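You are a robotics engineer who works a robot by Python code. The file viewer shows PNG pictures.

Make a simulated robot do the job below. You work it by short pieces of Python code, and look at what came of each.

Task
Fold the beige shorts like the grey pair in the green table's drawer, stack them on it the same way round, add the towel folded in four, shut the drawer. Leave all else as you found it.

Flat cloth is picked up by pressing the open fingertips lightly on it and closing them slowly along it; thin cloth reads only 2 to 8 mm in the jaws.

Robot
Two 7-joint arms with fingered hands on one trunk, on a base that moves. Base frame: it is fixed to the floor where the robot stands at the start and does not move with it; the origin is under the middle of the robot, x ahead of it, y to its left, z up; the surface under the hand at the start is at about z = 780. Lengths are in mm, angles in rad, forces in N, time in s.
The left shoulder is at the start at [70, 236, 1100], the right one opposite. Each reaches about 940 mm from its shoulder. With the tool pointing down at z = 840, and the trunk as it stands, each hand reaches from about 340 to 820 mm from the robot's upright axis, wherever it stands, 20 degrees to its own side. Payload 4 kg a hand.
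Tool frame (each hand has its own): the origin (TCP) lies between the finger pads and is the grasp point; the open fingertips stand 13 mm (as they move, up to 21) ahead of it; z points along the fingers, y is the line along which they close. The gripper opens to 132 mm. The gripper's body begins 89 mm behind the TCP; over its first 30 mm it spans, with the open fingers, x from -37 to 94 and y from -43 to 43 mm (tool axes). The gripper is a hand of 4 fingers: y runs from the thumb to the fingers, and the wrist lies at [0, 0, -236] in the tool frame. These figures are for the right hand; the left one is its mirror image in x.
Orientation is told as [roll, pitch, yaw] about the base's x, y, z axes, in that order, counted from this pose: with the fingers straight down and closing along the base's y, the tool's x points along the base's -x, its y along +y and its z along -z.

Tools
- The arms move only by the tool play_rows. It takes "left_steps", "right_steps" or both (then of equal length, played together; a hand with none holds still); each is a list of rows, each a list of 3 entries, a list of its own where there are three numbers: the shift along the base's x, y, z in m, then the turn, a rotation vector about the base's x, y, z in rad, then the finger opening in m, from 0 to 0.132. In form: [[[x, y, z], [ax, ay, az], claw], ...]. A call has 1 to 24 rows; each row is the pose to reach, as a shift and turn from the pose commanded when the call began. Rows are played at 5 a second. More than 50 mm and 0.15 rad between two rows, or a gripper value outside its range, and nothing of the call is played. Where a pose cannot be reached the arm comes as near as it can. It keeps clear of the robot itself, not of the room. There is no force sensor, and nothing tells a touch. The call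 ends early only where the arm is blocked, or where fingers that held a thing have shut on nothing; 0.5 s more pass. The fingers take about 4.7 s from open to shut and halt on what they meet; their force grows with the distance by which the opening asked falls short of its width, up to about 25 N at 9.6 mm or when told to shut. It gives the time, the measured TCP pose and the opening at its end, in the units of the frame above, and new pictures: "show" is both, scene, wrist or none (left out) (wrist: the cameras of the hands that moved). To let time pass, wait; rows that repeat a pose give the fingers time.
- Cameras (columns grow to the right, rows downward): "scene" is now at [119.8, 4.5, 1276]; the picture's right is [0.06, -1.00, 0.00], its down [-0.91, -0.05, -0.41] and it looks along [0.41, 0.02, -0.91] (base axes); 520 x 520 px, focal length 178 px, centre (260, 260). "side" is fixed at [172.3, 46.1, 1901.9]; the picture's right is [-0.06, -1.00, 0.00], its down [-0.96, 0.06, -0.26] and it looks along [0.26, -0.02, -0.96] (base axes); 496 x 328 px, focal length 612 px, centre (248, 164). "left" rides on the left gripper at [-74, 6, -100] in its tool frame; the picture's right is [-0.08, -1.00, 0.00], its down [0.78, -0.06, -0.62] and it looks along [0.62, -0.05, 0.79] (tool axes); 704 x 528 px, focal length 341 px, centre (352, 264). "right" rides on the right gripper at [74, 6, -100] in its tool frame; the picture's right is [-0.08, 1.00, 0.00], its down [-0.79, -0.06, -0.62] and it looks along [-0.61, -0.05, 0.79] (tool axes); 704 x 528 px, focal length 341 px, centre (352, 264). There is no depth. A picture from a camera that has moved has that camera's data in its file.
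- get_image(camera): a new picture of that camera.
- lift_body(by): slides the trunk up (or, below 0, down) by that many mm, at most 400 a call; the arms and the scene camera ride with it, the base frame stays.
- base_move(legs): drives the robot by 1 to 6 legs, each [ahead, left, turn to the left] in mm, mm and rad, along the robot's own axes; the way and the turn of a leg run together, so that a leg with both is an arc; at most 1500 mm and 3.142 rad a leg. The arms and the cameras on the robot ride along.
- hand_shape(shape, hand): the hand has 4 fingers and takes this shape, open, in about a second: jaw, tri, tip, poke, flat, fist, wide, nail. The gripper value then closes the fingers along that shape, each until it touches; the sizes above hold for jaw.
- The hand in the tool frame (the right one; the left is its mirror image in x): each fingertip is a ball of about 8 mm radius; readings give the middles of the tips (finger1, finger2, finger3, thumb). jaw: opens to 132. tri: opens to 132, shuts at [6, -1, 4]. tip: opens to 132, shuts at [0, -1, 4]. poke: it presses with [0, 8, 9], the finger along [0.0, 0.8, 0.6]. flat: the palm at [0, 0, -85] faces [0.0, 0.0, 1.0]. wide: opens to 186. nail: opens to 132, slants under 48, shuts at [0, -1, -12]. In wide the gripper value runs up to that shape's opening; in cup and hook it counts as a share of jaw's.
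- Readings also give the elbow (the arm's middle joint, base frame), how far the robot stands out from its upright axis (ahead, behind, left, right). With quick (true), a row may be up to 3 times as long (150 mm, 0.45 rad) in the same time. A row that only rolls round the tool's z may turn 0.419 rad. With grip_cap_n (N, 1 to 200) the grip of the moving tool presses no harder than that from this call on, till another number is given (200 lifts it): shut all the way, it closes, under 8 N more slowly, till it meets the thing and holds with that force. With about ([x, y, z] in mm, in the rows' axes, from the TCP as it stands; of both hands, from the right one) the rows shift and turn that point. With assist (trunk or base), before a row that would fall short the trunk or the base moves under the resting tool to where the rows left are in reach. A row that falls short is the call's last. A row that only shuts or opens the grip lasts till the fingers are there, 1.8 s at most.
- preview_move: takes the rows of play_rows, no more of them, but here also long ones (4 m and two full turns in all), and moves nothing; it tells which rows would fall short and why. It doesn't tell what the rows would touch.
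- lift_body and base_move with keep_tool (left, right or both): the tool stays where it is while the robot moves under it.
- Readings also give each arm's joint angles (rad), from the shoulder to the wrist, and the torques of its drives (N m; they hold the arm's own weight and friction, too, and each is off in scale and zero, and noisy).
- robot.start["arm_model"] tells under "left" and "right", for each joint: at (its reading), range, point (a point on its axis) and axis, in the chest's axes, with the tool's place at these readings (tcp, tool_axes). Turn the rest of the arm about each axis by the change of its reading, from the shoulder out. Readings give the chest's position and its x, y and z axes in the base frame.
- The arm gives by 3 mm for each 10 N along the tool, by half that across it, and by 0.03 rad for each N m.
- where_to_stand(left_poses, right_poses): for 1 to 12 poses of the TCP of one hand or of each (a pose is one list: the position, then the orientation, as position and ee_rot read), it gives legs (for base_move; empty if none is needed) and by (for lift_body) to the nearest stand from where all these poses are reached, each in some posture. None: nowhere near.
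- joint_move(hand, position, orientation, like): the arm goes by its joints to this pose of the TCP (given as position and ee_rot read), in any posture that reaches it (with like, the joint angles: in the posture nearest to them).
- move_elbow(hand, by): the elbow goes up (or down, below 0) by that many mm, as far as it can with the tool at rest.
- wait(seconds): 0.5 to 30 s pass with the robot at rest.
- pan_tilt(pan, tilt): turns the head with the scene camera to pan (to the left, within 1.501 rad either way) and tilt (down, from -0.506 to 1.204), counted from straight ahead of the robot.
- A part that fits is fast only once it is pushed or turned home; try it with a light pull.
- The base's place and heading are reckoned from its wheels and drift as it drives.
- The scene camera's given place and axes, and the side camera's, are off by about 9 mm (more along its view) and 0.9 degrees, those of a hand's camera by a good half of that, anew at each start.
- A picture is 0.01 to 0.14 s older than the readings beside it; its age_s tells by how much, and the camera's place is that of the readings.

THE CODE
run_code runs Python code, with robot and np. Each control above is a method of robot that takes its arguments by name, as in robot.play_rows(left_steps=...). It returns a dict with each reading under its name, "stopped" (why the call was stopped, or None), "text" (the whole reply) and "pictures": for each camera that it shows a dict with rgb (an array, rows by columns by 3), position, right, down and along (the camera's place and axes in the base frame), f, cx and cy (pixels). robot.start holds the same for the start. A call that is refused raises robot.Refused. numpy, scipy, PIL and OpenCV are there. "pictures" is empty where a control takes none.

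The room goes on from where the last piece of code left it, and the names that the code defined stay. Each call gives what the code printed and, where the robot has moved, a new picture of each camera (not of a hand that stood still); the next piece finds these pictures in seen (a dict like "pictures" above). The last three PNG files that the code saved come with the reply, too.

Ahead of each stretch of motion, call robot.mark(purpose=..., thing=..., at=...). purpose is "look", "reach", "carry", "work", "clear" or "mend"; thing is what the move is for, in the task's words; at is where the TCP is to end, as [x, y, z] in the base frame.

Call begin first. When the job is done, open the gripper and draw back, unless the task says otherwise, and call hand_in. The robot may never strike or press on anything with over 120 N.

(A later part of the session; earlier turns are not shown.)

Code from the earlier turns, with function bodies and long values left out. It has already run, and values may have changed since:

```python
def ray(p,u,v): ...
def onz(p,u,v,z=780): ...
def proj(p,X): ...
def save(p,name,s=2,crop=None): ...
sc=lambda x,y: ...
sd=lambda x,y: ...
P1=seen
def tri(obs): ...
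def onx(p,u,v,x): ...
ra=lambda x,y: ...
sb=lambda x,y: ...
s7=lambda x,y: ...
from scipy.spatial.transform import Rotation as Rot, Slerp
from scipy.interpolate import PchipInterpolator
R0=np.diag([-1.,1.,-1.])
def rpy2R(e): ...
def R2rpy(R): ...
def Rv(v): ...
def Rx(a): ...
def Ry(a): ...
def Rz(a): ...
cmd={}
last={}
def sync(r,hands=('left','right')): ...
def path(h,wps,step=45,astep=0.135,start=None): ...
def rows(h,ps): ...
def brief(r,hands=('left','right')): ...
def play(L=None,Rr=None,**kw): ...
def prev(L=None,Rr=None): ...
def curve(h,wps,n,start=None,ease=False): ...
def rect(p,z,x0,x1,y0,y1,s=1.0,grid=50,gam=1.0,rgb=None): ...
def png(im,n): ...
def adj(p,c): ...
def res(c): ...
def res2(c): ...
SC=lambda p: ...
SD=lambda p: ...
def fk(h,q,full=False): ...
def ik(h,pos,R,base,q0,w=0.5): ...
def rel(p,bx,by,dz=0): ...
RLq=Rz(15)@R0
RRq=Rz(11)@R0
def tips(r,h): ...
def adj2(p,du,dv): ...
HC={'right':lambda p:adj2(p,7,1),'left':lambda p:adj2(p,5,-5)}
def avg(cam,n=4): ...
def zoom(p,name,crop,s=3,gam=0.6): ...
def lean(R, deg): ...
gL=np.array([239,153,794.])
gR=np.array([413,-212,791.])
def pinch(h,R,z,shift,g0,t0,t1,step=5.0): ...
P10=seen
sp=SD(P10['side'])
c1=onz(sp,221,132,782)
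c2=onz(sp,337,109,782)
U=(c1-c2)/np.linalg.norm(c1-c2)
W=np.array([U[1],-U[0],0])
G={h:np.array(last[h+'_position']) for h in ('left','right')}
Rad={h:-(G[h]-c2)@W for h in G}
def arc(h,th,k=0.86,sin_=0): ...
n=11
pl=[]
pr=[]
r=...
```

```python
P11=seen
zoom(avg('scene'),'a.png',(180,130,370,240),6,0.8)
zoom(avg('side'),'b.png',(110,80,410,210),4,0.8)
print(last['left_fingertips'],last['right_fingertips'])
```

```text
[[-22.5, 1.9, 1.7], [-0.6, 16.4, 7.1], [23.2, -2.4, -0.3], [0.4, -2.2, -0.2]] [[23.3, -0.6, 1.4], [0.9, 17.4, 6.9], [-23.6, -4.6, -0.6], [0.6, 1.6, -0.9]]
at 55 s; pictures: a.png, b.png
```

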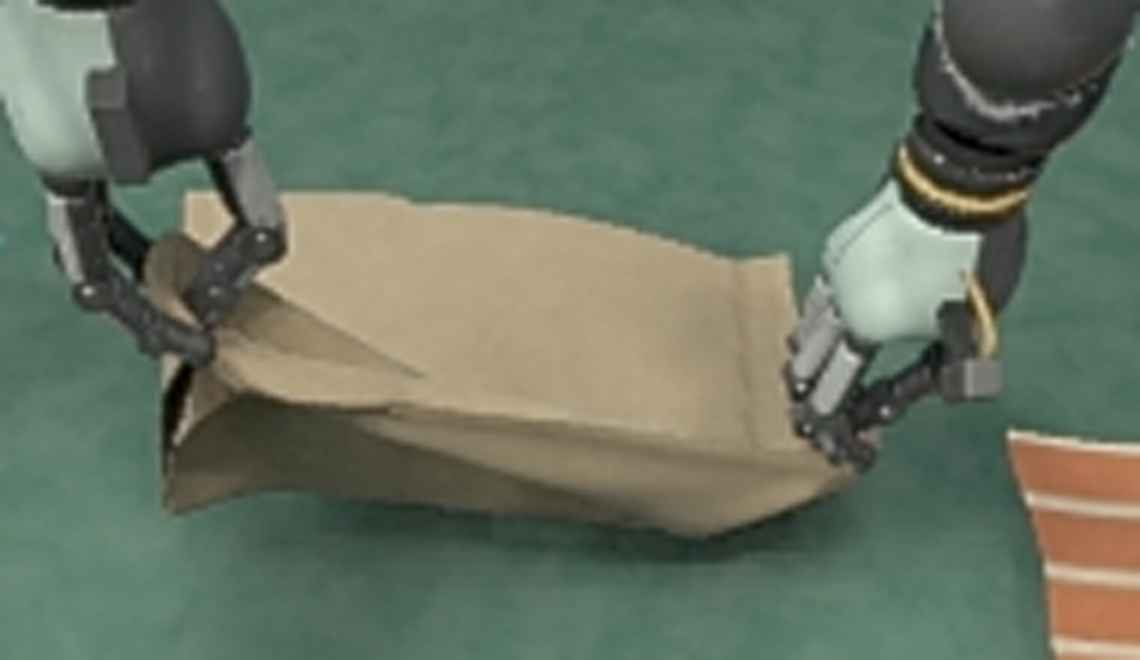

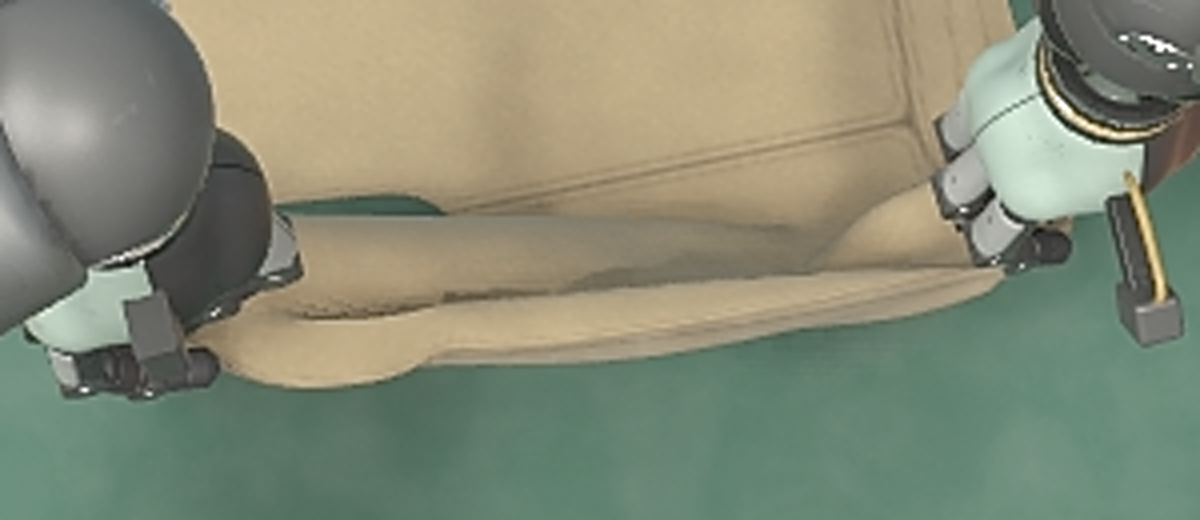

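```python
robot.mark(purpose="work",thing="beige shorts",at=[600,194,1025])
r=robot.base_move(legs=[[174,26,0]]); sync(r); brief(r)
```

```text
t 57.8 stopped None base [75.1, 20.5, 0.005] chest z 1199.1
  left [596.5, 193.4, 1025.3] [0.0, -0.004, 0.213] gap 1.8 q [2.264, 0.518, -2.115, 1.817, -1.264, 0.524, -1.721] elbow [392.9, 404.0, 1388.0] tq [19.7, -1.9, 6.85, -3.43, -0.15, -0.3, -0.15]
  right [650.9, -154.0, 909.5] [-0.004, 0.0, 0.194] gap 0.0 q [1.911, 0.49, -2.028, 1.59, -1.274, 0.286, 0.888] elbow [453.2, -353.7, 1293.0] tq [22.89, -0.05, 7.11, -1.12, -0.26, -0.26, -0.07]
at 58 s; pictures: scene, right, left, side
```

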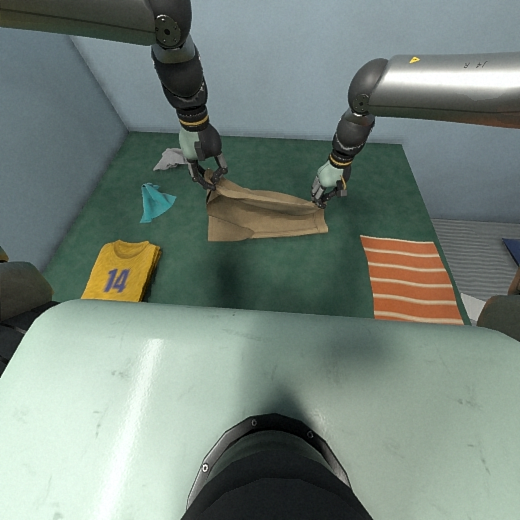

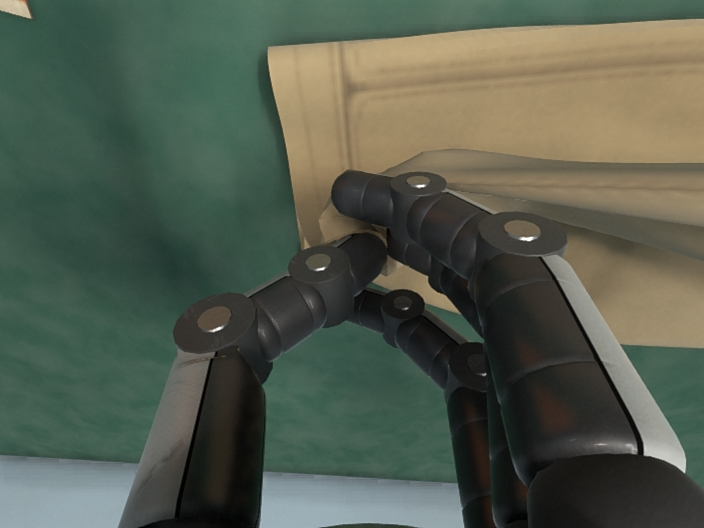

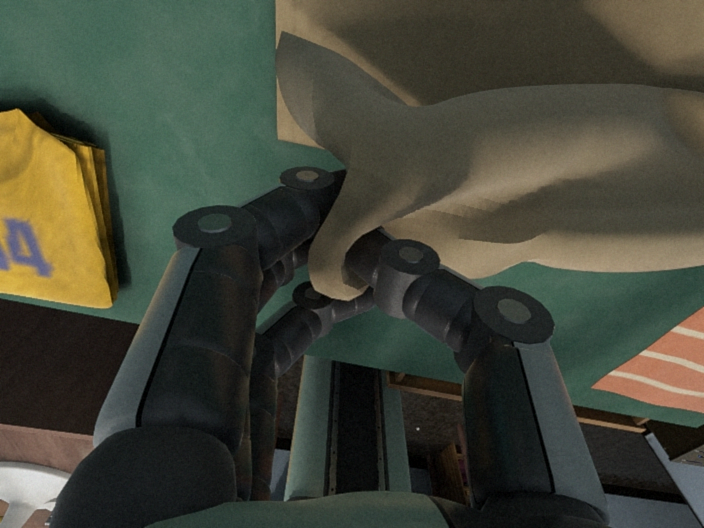

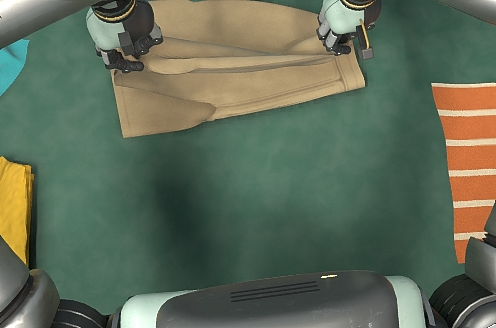

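```python
P12=seen
zoom(avg('scene'),'a.png',(180,150,370,260),6,0.8)
zoom(avg('side'),'b.png',(80,0,390,150),4,0.8)
print('fold at waist',onz(HC['right'](P12['right']),268,48,784),onz(SD(P12['side']),366,88,784),'seam',onz(HC['right'](P12['right']),345,92,800))
print('hem inner',onz(SD(P12['side']),123,137,782),onz(HC['left'](P12['left']),277,139,783),'crotch',onz(SD(P12['side']),214,120,785))
print('far edge',onz(HC['right'](P12['right']),460,314,783),onz(HC['right'](P12['right']),690,348,783))
```

```text
fold at waist [ 606.5 -211.5  784. ] [ 605.3 -209.8  784. ] seam [ 620.7 -166.   800. ]
hem inner [532.1 260.6 782. ] [533.5 258.1 783. ] crotch [555.6  86.7 785. ]
far edge [803.2 -39.7 783. ] [823.6 212.8 783. ]
at 59 s; pictures: a.png, b.png
```

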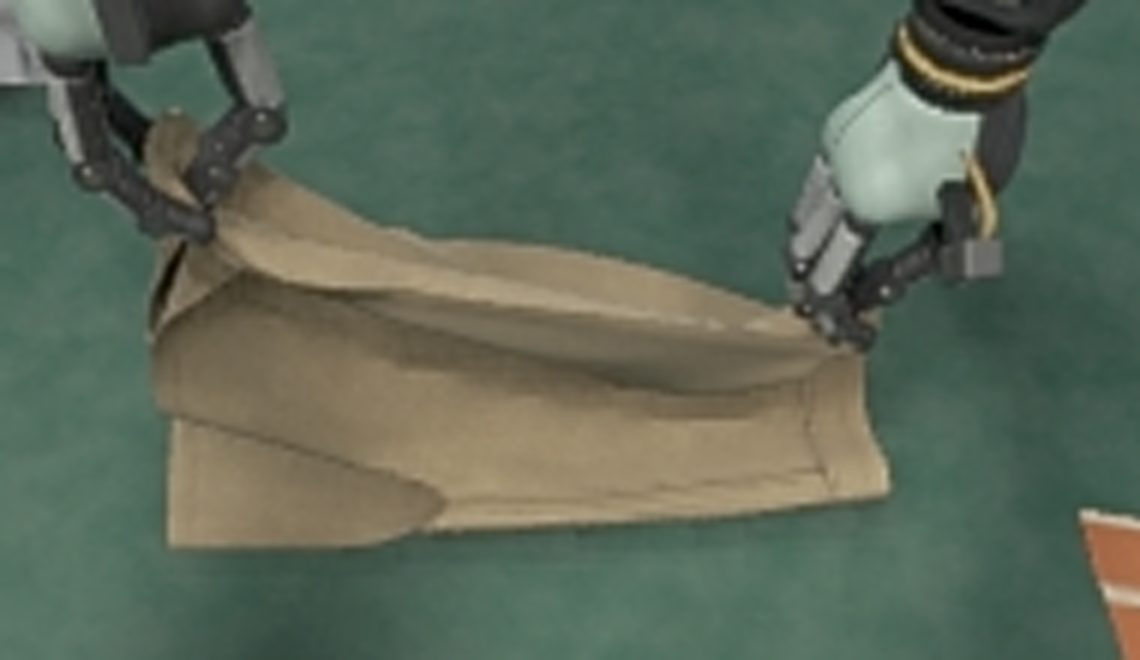

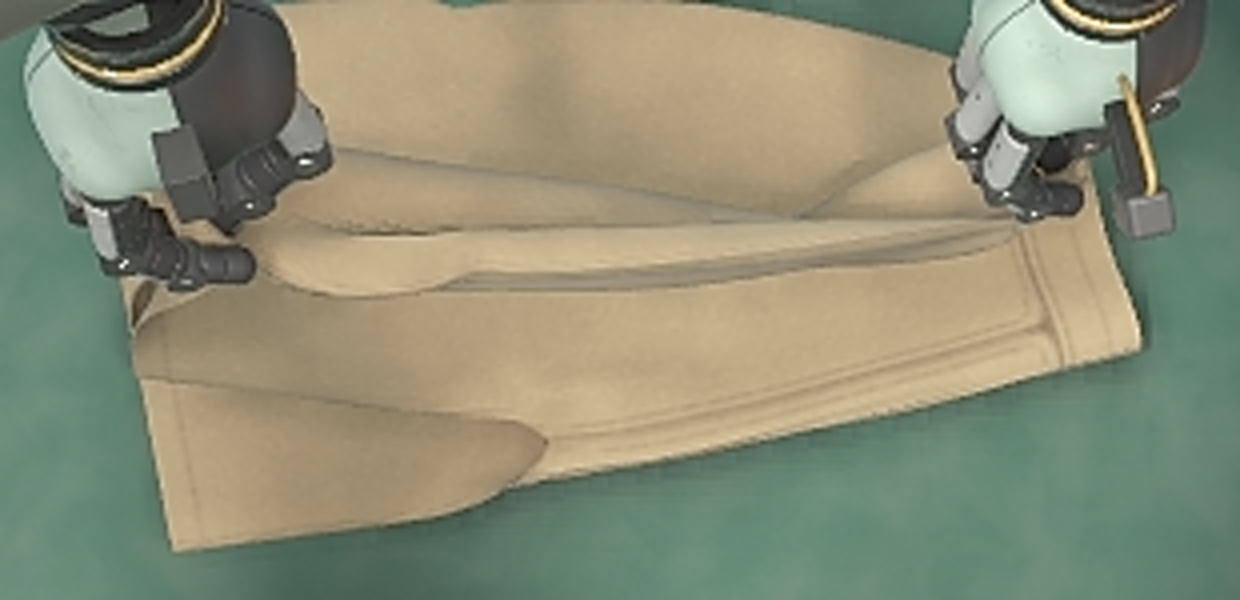

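```python
pR=HC['right'](P12['right']); pL=HC['left'](P12['left']); pS=SD(P12['side']); pC=SC(P12['scene'])
def sw(X): X=np.array(X); return np.array([(X-c2)@U,(X-c2)@W,X[2]])
X,e=tri([(pR,347,91),(pS,341,82)]); print('junction',X,sw(X),e)
X,e=tri([(pR,347,91),(pC,317.5,228)]); print('junction',X,sw(X),e)
X,e=tri([(pR,268,50),(pS,365,85)]); print('waist bulge',X,sw(X),e)
X,e=tri([(pR,268,50),(pC,328,230)]); print('waist bulge',X,sw(X),e)
X,e=tri([(pS,216.6,110),(pC,254,233)]); print('crotch',X,sw(X),e)
X,e=tri([(pS,115,94),(pC,206.5,218)]); print('hem inner top',X,sw(X),e)
X,e=tri([(pS,123,137),(pC,208,241)]); print('hem inner bottom',X,sw(X),e)
print('TCP',sw(last['left_position']),sw(last['right_position']))
zoom(avg('right'),'a.png',(240,0,704,360),2.5,0.7)
zoom(avg('left'),'b.png',(240,0,704,360),2.5,0.55)
```

```text
junction [ 626.1 -165.3  769.9] [-24.1  57.2 769.9] [array([0. , 0.1]), array([0. , 0.1])]
junction [ 619.9 -166.3  796.6] [-24.2  50.9 796.6] [array([-2.2, -1.9]), array([-0.3, -0.2])]
waist bulge [ 605.5 -206.6  799.3] [-61.9  30.6 799.3] [array([3. , 0.4]), array([ 0.8, -0. ])]
waist bulge [ 604.7 -205.1  807.8] [-60.3  30.  807.8] [array([2.4, 1.1]), array([0.3, 0.1])]
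crotch [568.8  80.  803.6] [227.   37.4 803.6] [array([0.2, 0. ]), array([-0.1,  0. ])]
hem inner top [599.5 264.2 834.1] [404.5  95.5 834.1] [array([ 0.5, -0.2]), array([-0.2,  0.1])]
hem inner bottom [536.9 262.3 769.4] [412.   33.3 769.4] [array([ 0.4, -0.3]), array([-0.2,  0.1])]
TCP [ 335.    81.9 1025.3] [-16.7  83.4 909.5]
at 59 s; pictures: a.png, b.png
```

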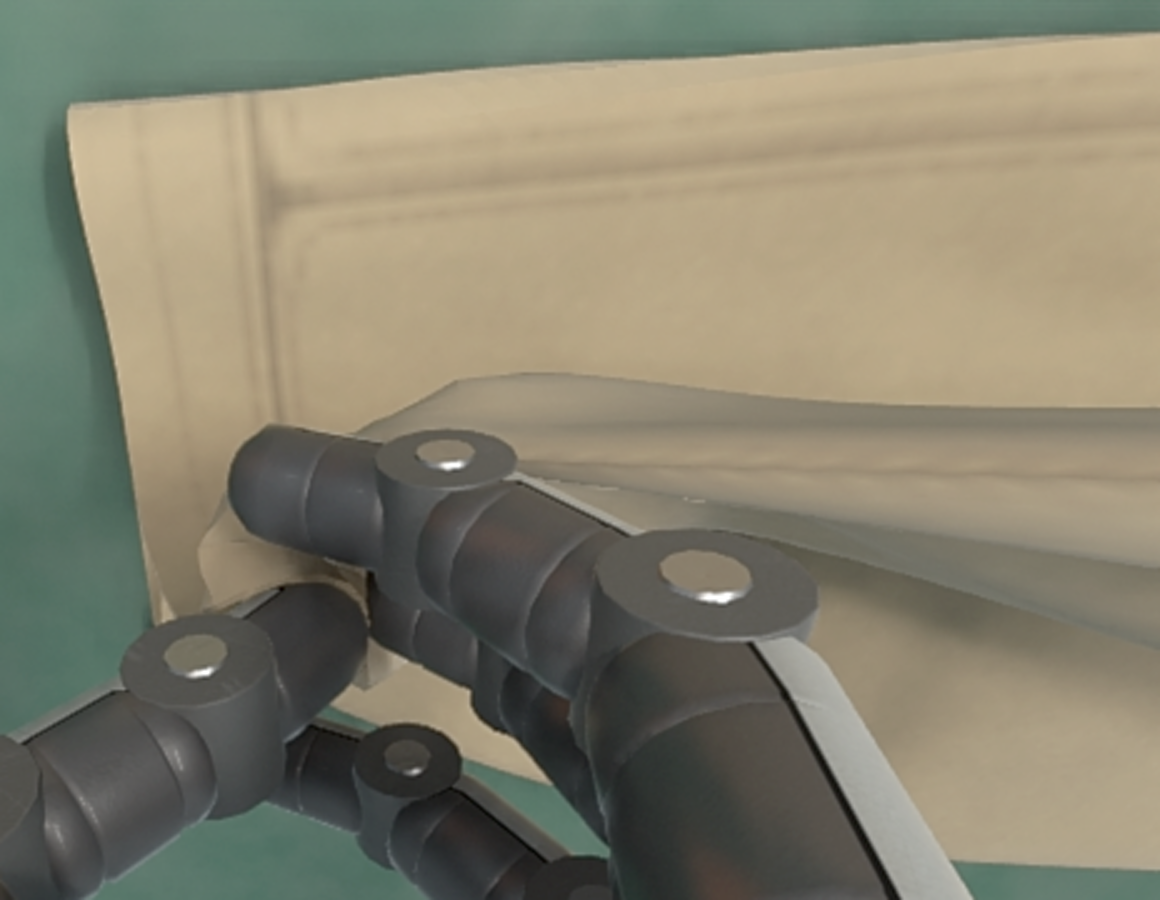

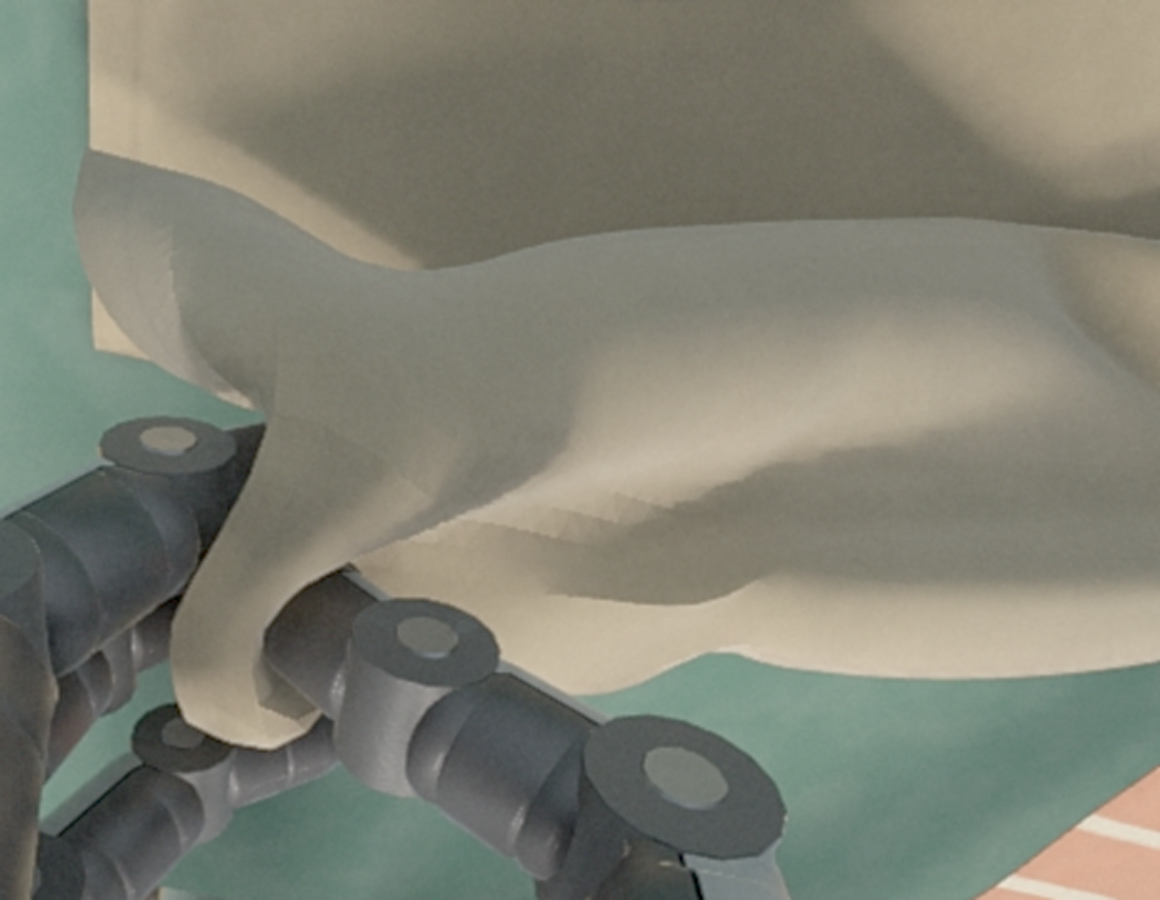

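```python
def P_(s,w,z): 
    X=c2+U*s+W*w; X[2]=z; return X
robot.mark(purpose="mend",thing="beige shorts",at=P_(-17,-50,880).tolist())
pl=curve('left',[(P_(335,5,1030),None,0),(P_(335,-50,965),None,0)],9,ease=True)
pr=curve('right',[(P_(-17,5,930),None,0),(P_(-17,-50,880),None,0)],9,ease=True)
r=prev(L=pl,Rr=pr)
if 'every row' in r['text']: r=play(L=pl,Rr=pr)
```

```text
every row is in reach
left fingertips at the last pose, as now bent (base frame): [[488.0, 179.0, 963.0], [462.0, 190.0, 958.0], [444.0, 167.0, 965.0], [466.0, 172.0, 965.0]]
right fingertips at the last pose, as now bent (base frame): [[496.0, -179.0, 878.0], [516.0, -158.0, 873.0], [542.0, -175.0, 881.0], [519.0, -174.0, 881.0]]
t 61.2 stopped None base [75.0, 20.5, 0.005] chest z 1199.3
  left [465.8, 173.7, 965.0] [0.002, -0.005, 0.213] gap 0.3 q [2.211, 0.632, -2.025, 2.323, -1.189, 0.328, -1.299] elbow [385.9, 437.2, 1366.0] tq [15.69, -2.75, 6.32, -2.65, 0.03, -0.13, -0.22]
  right [519.3, -174.6, 880.2] [-0.005, -0.002, 0.194] gap 0.0 q [1.951, 0.709, -2.072, 2.131, -1.216, 0.108, 1.183] elbow [413.9, -421.1, 1290.1] tq [17.82, -1.8, 6.59, -0.02, -0.13, -0.08, -0.07]
at 61 s; pictures: scene, right, left, side
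```

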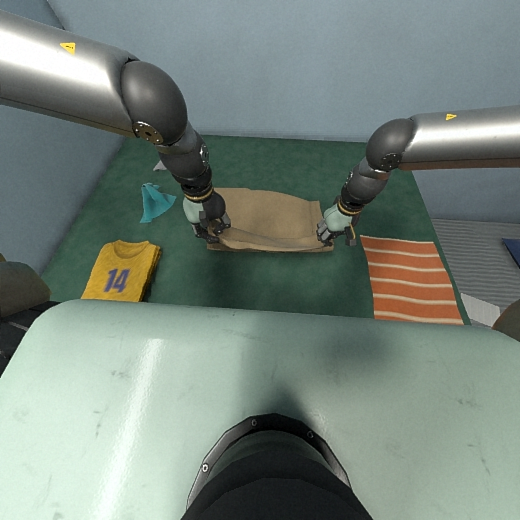

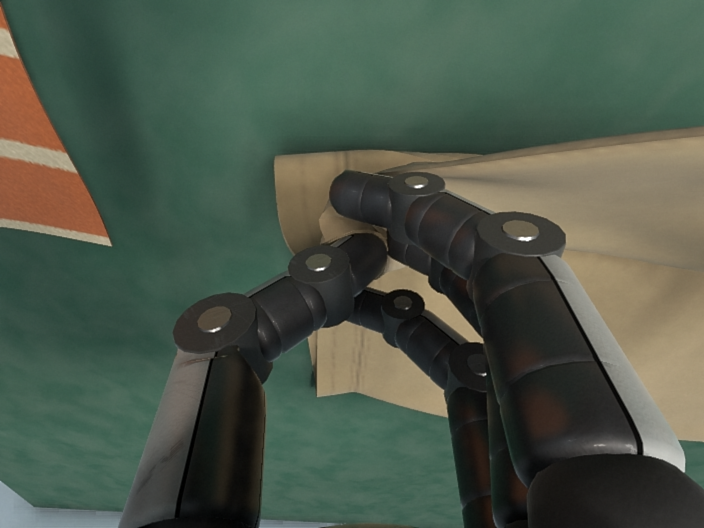

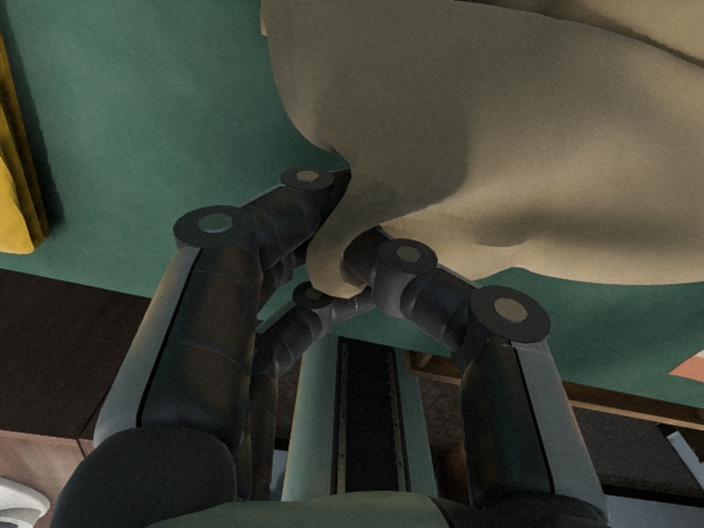

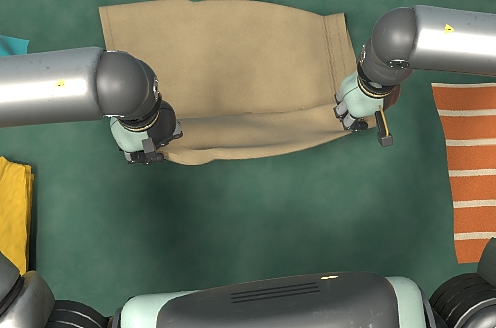

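```python
P13=seen
pR=HC['right'](P13['right']); pC=SC(P13['scene']); pS=SD(P13['side'])
for q in [(275,156),(350,151),(420,151),(470,154)]: print(sw(onz(pR,*q,795)))
print('far waist',sw(onz(pR,317,397,784)))
zoom(avg('scene'),'a.png',(180,170,370,280),6,0.8)
zoom(avg('right'),'b.png',(240,80,704,420),2.5,0.7)
```

```text
[-64.2 -55.3 795. ]
[-22.4 -56.8 795. ]
[ 16.  -55.5 795. ]
[ 43.7 -52.9 795. ]
far waist [-71.  207.7 784. ]
at 62 s; pictures: a.png, b.png
```

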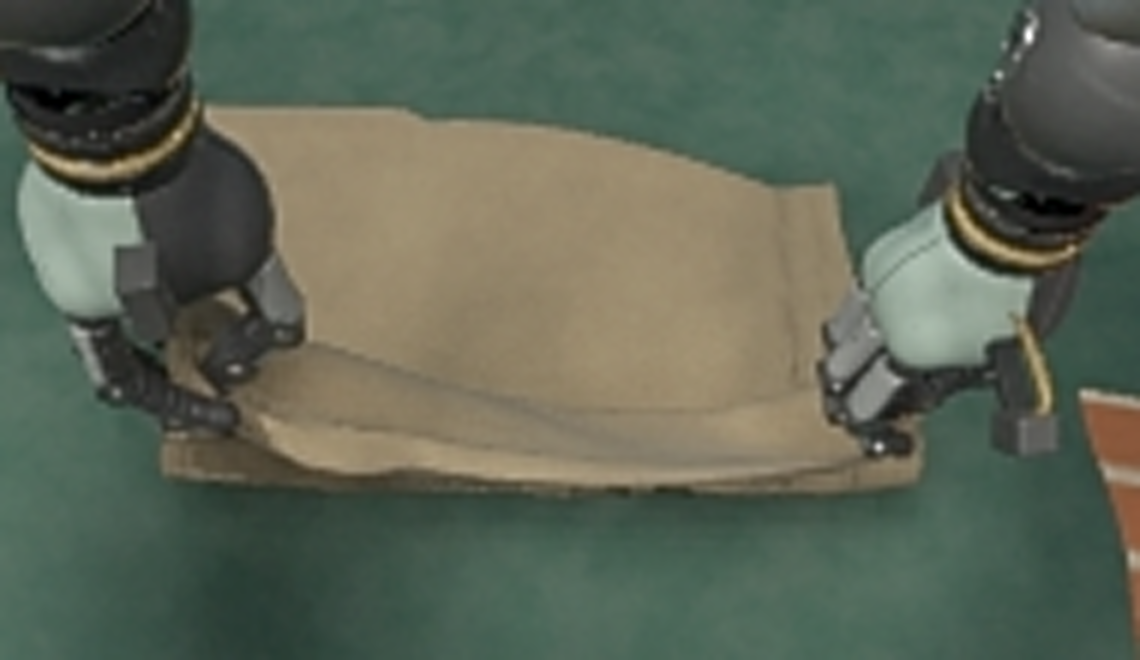

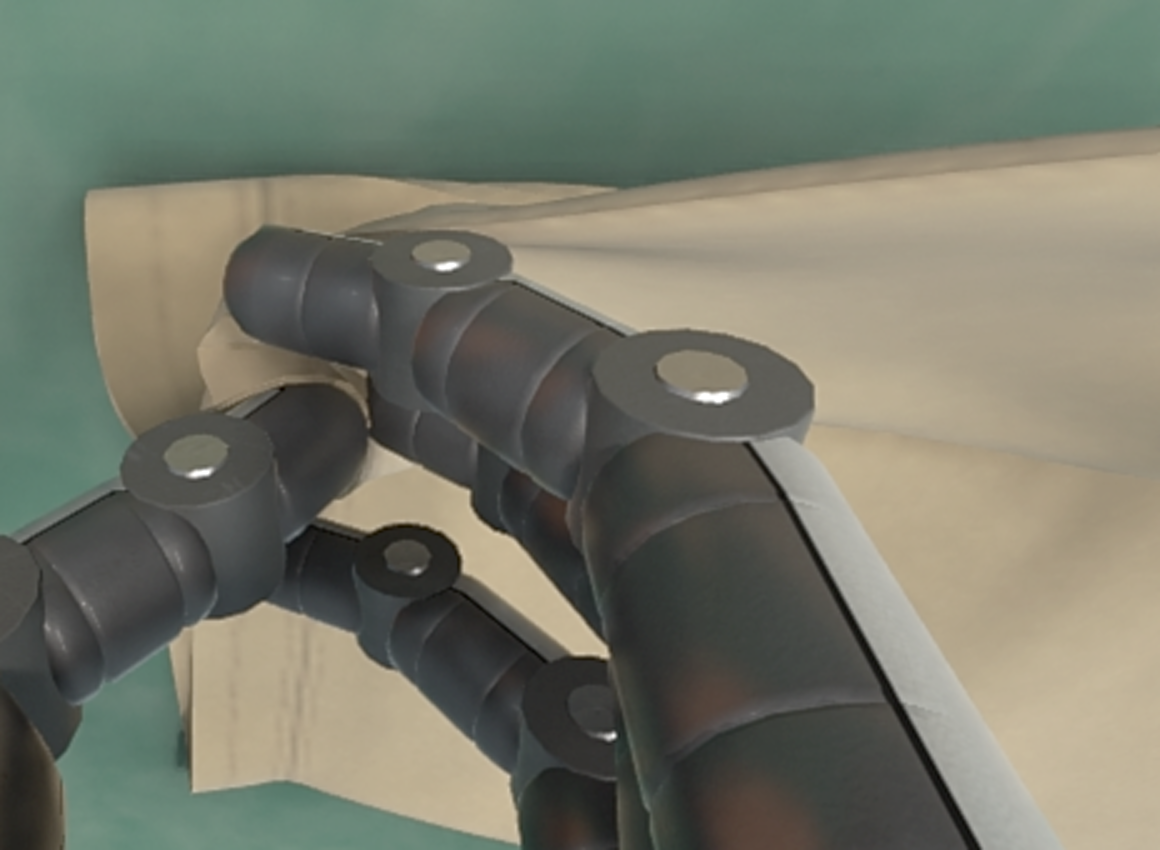

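```python
robot.mark(purpose="work",thing="beige shorts",at=P_(-17,135,822).tolist())
pl=curve('left',[(P_(335,95,935),None,0),(P_(336,238,835),Rz(9)@R0,0)],14,ease=True)
pr=curve('right',[(P_(-17,45,868),None,0),(P_(-19,132,822),Rz(9)@R0,0)],14,ease=True)
r=prev(L=pl,Rr=pr)
if 'every row' in r['text']: r=play(L=pl,Rr=pr)
```

```text
every row is in reach
left fingertips at the last pose, as now bent (base frame): [[773.0, 221.0, 833.0], [748.0, 235.0, 828.0], [728.0, 210.0, 835.0], [750.0, 217.0, 835.0]]
right fingertips at the last pose, as now bent (base frame): [[676.0, -153.0, 821.0], [697.0, -133.0, 815.0], [723.0, -151.0, 823.0], [699.0, -148.0, 823.0]]
t 65.2 stopped None base [75.0, 20.5, 0.005] chest z 1202.0
  left [751.0, 218.0, 834.5] [0.002, -0.002, 0.157] gap 0.0 q [1.712, 0.243, -2.178, 0.953, -1.159, 0.431, -2.232] elbow [484.0, 313.7, 1233.0] tq [26.17, -0.65, 4.49, -3.8, 0.1, -0.29, -0.15]
  right [699.1, -149.2, 821.4] [-0.002, -0.002, 0.157] gap 0.0 q [1.745, 0.349, -2.138, 1.293, -1.119, 0.286, 0.817] elbow [480.2, -308.9, 1244.1] tq [25.27, 0.26, 5.86, -1.39, -0.12, -0.08, -0.13]
at 65 s; pictures: scene, right, left, side
```

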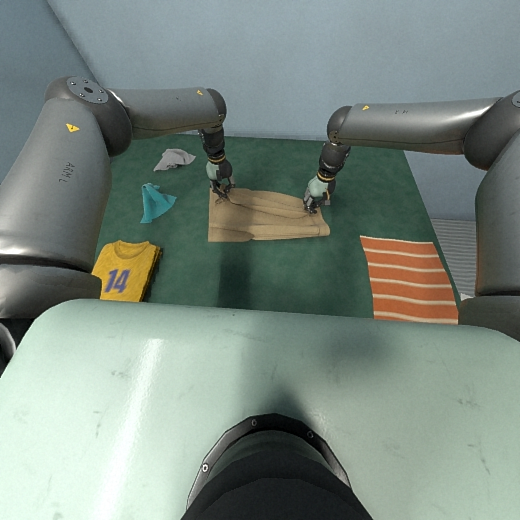

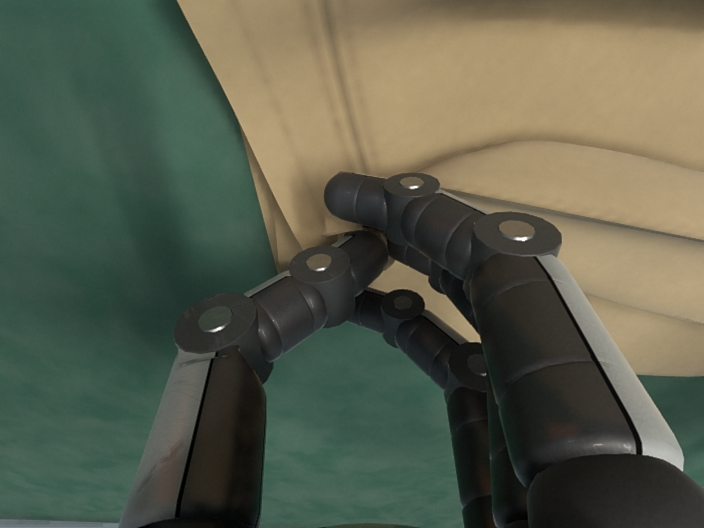

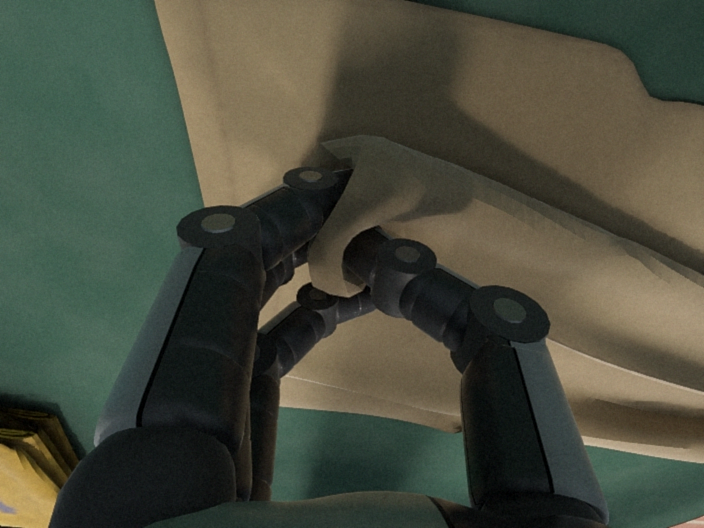

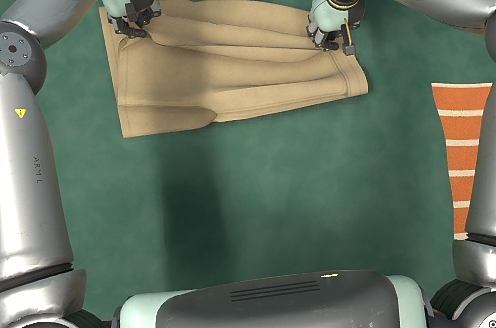

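```python
P14=seen
a=avg('side')
png(rect(SD(a),790,480,840,-280,350,2),'a.png')
zoom(avg('scene'),'b.png',(190,160,350,255),7,0.8)
print(last['left_fingertips'],last['right_fingertips'])
for q in [(368,92),(215,121),(123,137),(120,105),(217,113)]: print(q,sw(onz(SD(a),*q,792)))
```

```text
[[-23.0, 0.1, 2.0], [-0.6, 16.4, 7.1], [22.4, -4.6, -0.3], [-0.2, -1.2, -0.6]] [[23.2, -1.4, -0.1], [0.9, 17.4, 6.9], [-22.9, -4.8, -1.2], [0.6, 1.6, -0.9]]
(368, 92) [-64.4  18.3 792. ]
(215, 121) [234.3  20.6 792. ]
(123, 137) [409.7  24.8 792. ]
(120, 105) [405.5  89.3 792. ]
(217, 113) [227.5  35.6 792. ]
at 66 s; pictures: a.png, b.png
```

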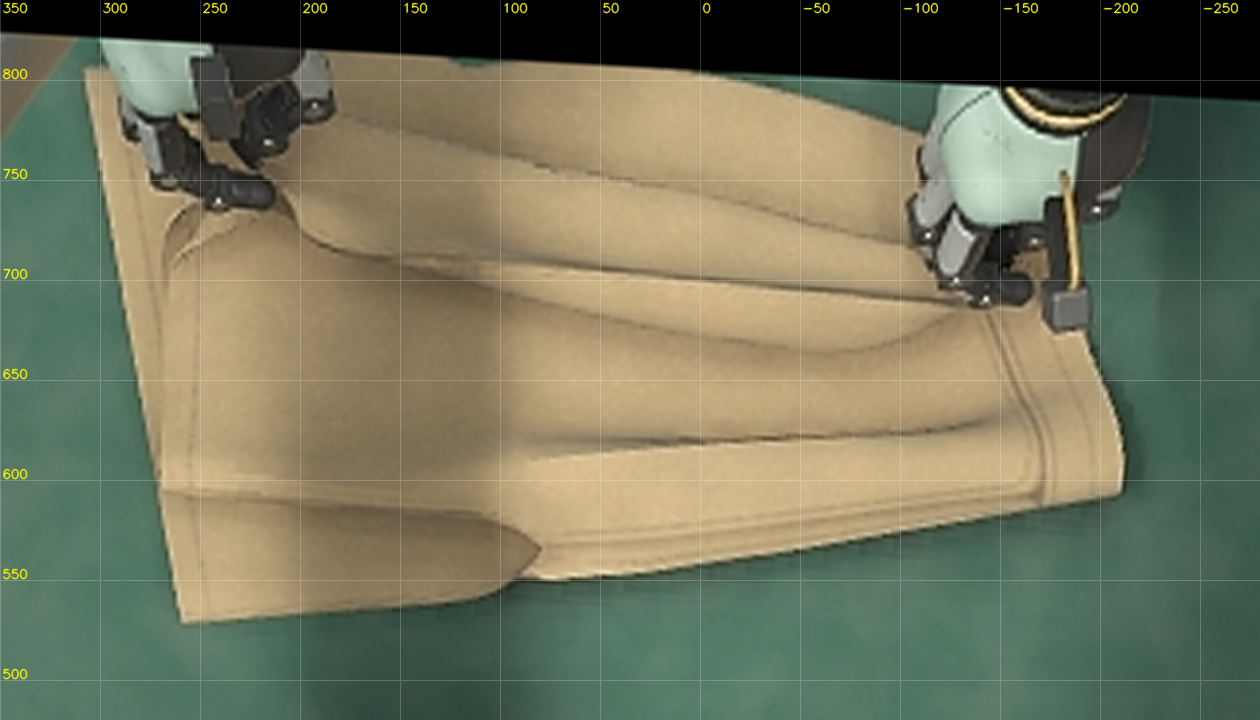

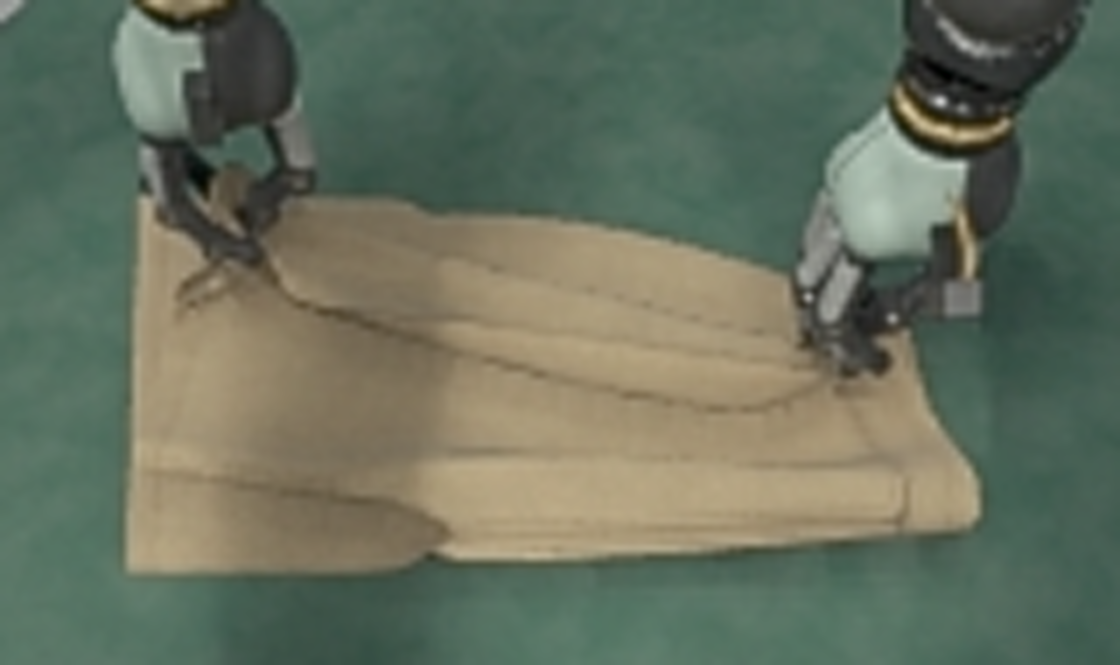

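```python
def ori(h,tau,rho,yaw=9):
    sg=-1 if h=='left' else 1
    return Rz(yaw)@Rx(sg*tau)@Rz(-sg*rho)@R0
def multi(h,wps,n):
    """wps rows: (s,w,z,tau,rho); smooth"""
    A=np.array(wps,float); f=PchipInterpolator(np.linspace(0,1,len(A)),A)
    return [(P_(*f(t)[:3]),ori(h,*f(t)[3:]),0) for t in np.linspace(0,1,n+1)[1:]]
def chk(h,ps):
    p=[cmd[h][0]]+[x[0] for x in ps]; R=Rot.from_matrix([cmd[h][1]]+[x[1] for x in ps])
    print(h,len(ps),'max step',np.linalg.norm(np.diff(p,axis=0),axis=1).max().round(1),(R[1:]*R[:-1].inv()).magnitude().max().round(3))
def simik(h,ps,q=None,base=None):
    q=np.array(last[h+'_joint angles']) if q is None else q
    b=base or (*last['robot x, y, heading'],last['chest position'][2]); out=[]
    for p,R,g in ps:
        q,e=ik(h,p,R,b,q,w=3); out.append((q,e))
    return out
for tau in (50,60):
  for rl,rr_ in ((170,170),(170,130)):
    upL=multi('left',[(336,238,835,0,0),(338,130,940,tau*.65,35),(340,15,1025,tau,90)],16)
    upR=multi('right',[(-19,132,822,0,0),(-21,75,880,tau*.65,35),(-23,5,925,tau,90)],16)
    dnL=multi('left',[(340,15,1025,tau,90),(340,140,920,tau,(90+rl)/2),(340,262,832,tau,rl)],12)
    dnR=multi('right',[(-23,5,925,tau,90),(-23,75,870,tau,(90+rr_)/2),(-23,148,828,tau,rr_)],12)
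    print(tau,rl,rr_)
    for h,ps in (('left',upL+dnL),('right',upR+dnR)):
        o=simik(h,ps); print('  ',h,[round(e) for q,e in o],np.round(o[15][0],2).tolist(),np.round(o[-1][0],2).tolist())
    prev(L=(upL+dnL)[1::2],Rr=(upR+dnR)[1::2])
```

```text
50 170 170
   left [0, 0, 0, 0, 0, 0, 0, 0, 0, 0, 0, 0, 0, 0, 0, 0, 0, 0, 0, 0, 0, 0, 0, 0, 0, 0, 0, 0] [1.66, 1.36, -1.56, 2.19, -0.84, 0.5, -0.35] [1.37, 0.6, -1.72, 0.8, -0.83, 0.85, 0.41]
   right [0, 0, 0, 0, 0, 0, 0, 0, 0, 0, 0, 0, 0, 0, 0, 0, 0, 0, 0, 0, 0, 0, 0, 0, 0, 0, 0, 0] [1.48, 1.11, -1.62, 1.72, -0.99, 0.71, 2.19] [1.36, 0.44, -1.68, 0.58, -1.31, 0.93, 2.97]
every row is in reach
left fingertips at the last pose, as now bent (base frame): [[751.0, 223.0, 828.0], [773.0, 209.0, 840.0], [796.0, 229.0, 832.0], [773.0, 226.0, 831.0]]
right fingertips at the last pose, as now bent (base frame): [[736.0, -142.0, 834.0], [719.0, -156.0, 811.0], [692.0, -155.0, 829.0], [716.0, -152.0, 828.0]]
50 170 130
   left [0, 0, 0, 0, 0, 0, 0, 0, 0, 0, 0, 0, 0, 0, 0, 0, 0, 0, 0, 0, 0, 0, 0, 0, 0, 0, 0, 0] [1.66, 1.36, -1.56, 2.19, -0.84, 0.5, -0.35] [1.37, 0.6, -1.72, 0.8, -0.83, 0.85, 0.41]
   right [0, 0, 0, 0, 0, 0, 0, 0, 0, 0, 0, 0, 0, 0, 0, 0, 0, 0, 0, 0, 0, 0, 0, 0, 0, 0, 0, 0] [1.48, 1.11, -1.62, 1.72, -0.99, 0.71, 2.19] [1.41, 0.53, -1.82, 0.79, -1.04, 0.99, 2.53]
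every row is in reach
left fingertips at the last pose, as now bent (base frame): [[751.0, 223.0, 828.0], [773.0, 209.0, 840.0], [796.0, 229.0, 832.0], [773.0, 226.0, 831.0]]
right fingertips at the last pose, as now bent (base frame): [[725.0, -136.0, 844.0], [729.0, -150.0, 815.0], [699.0, -164.0, 818.0], [717.0, -152.0, 828.0]]
60 170 170
   left [0, 0, 0, 0, 0, 0, 0, 0, 0, 0, 0, 0, 0, 0, 0, 0, 0, 0, 0, 0, 0, 0, 0, 0, 0, 0, 0, 0] [1.54, 1.44, -1.57, 2.17, -0.63, 0.57, -0.4] [1.3, 0.61, -1.71, 0.73, -0.68, 1.03, 0.45]
   right [0, 0, 0, 0, 0, 0, 0, 0, 0, 0, 0, 0, 0, 0, 0, 0, 0, 0, 0, 0, 0, 0, 0, 0, 0, 0, 0, 0] [1.35, 1.12, -1.55, 1.65, -0.92, 0.85, 2.14] [1.34, 0.32, -2.01, 0.34, -1.16, 1.43, 2.97]
every row is in reach
left fingertips at the last pose, as now bent (base frame): [[751.0, 222.0, 827.0], [773.0, 211.0, 843.0], [796.0, 229.0, 832.0], [773.0, 226.0, 831.0]]
right fingertips at the last pose, as now bent (base frame): [[737.0, -143.0, 835.0], [719.0, -153.0, 810.0], [692.0, -155.0, 829.0], [716.0, -152.0, 828.0]]
60 170 130
   left [0, 0, 0, 0, 0, 0, 0, 0, 0, 0, 0, 0, 0, 0, 0, 0, 0, 0, 0, 0, 0, 0, 0, 0, 0, 0, 0, 0] [1.54, 1.44, -1.57, 2.17, -0.63, 0.57, -0.4] [1.3, 0.61, -1.71, 0.73, -0.68, 1.03, 0.45]
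   right [0, 0, 0, 0, 0, 0, 0, 0, 0, 0, 0, 0, 0, 0, 0, 0, 0, 0, 0, 0, 0, 0, 0, 0, 0, 0, 0, 0] [1.35, 1.12, -1.55, 1.65, -0.92, 0.85, 2.14] [1.36, 0.48, -1.91, 0.63, -0.93, 1.27, 2.53]
every row is in reach
left fingertips at the last pose, as now bent (base frame): [[751.0, 222.0, 827.0], [773.0, 211.0, 843.0], [796.0, 229.0, 832.0], [773.0, 226.0, 831.0]]
right fingertips at the last pose, as now bent (base frame): [[726.0, -139.0, 846.0], [728.0, -148.0, 815.0], [698.0, -162.0, 816.0], [717.0, -152.0, 828.0]]
at 66 s; pictures: scene, side
```

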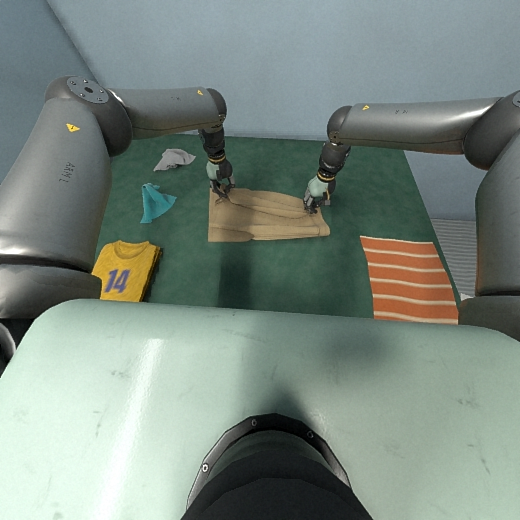

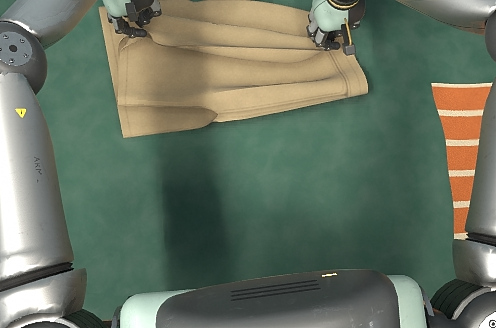

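```python
pc=SC(P1['scene'])
zoom(P1['scene'],'a.png',(0,120,240,320),4.5,0.55)
print('wall foot',onz(pc,150,244,0),onz(pc,163,210,0),'table corner',onz(pc,45,178,780),'far-left corner',onz(SC(P12['scene']),128,131,780))
def elb(h,q):
    b=last['robot x, y, heading']; return Rv([0,0,b[2]])@(fk(h,q,True)[2][3]+[3.6,0,0])+[b[0],b[1],last['chest position'][2]]
tau=55
upL=multi('left',[(336,238,835,0,0),(338,130,940,tau*.65,35),(340,15,1025,tau,90)],16)
upR=multi('right',[(-19,132,822,0,0),(-21,75,880,tau*.65,35),(-23,5,925,tau,90)],16)
chk('left',upL);chk('right',upR)
print([elb('left',q).round() for q,e in simik('left',upL)][::3])
```

```text
wall foot [332.3 889.1   0. ] [689.  893.6   0. ] table corner [184.2 816.4 780. ] far-left corner [1192.8  847.8  780. ]
left 16 max step 19.4 0.142
right 16 max step 10.7 0.142
[array([ 475.,  358., 1243.]), array([ 428.,  454., 1243.]), array([ 377.,  514., 1229.]), array([ 327.,  553., 1216.]), array([ 277.,  578., 1208.]), array([ 231.,  594., 1206.])]
at 66 s; pictures: a.png
```

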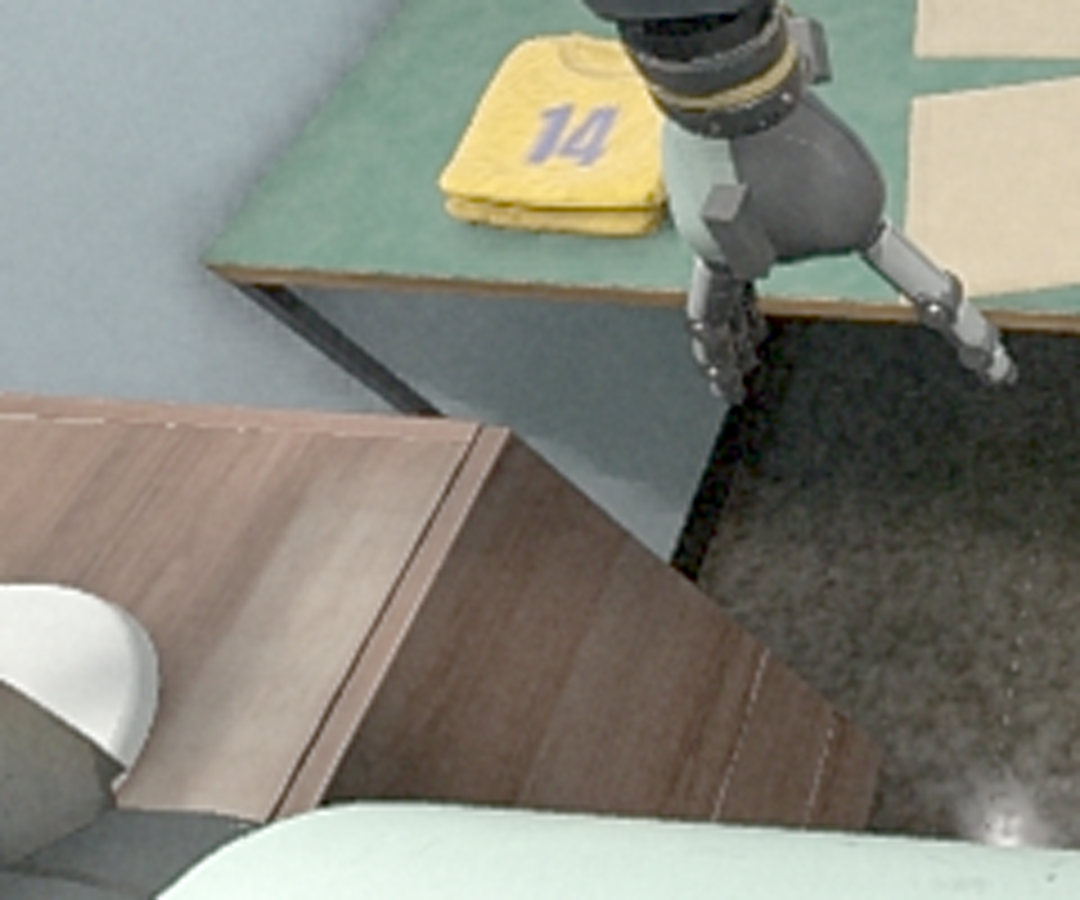

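```python
robot.mark(purpose="mend",thing="beige shorts",at=P_(340,15,1025).tolist())
r=play(L=upL,Rr=upR)
print(r['left_fingertips'],r['right_fingertips'])
zoom(avg('scene'),'a.png',(160,140,390,280),5,0.8)
zoom(avg('side'),'b.png',(60,0,420,170),3.3,0.8)
```

```text
t 69.3 stopped None base [75.0, 20.5, 0.005] chest z 1202.3
  left [529.0, 188.0, 1025.0] [0.0, 0.958, 1.726] gap 0.0 q [1.515, 1.398, -1.468, 2.173, -0.759, 0.529, -0.398] elbow [229.0, 591.3, 1201.0] tq [12.1, -0.51, 8.34, 0.08, 1.68, 0.34, -0.17]
  right [573.6, -171.7, 925.5] [-0.007, 0.962, -1.419] gap 0.0 q [1.381, 1.115, -1.534, 1.682, -0.976, 0.766, 2.155] elbow [326.1, -514.0, 1169.0] tq [17.53, 2.23, 8.4, 1.65, 0.72, 0.59, -0.14]
[[-23.3, -0.8, 0.2], [-0.1, 18.2, 8.5], [22.4, -4.6, -0.3], [-0.3, 1.3, -1.3]] [[23.0, -6.6, 0.9], [1.2, 18.2, 8.0], [-23.0, -5.6, -0.7], [0.3, 4.1, -2.2]]
at 70 s; pictures: scene, right, left, side, a.png, b.png
```

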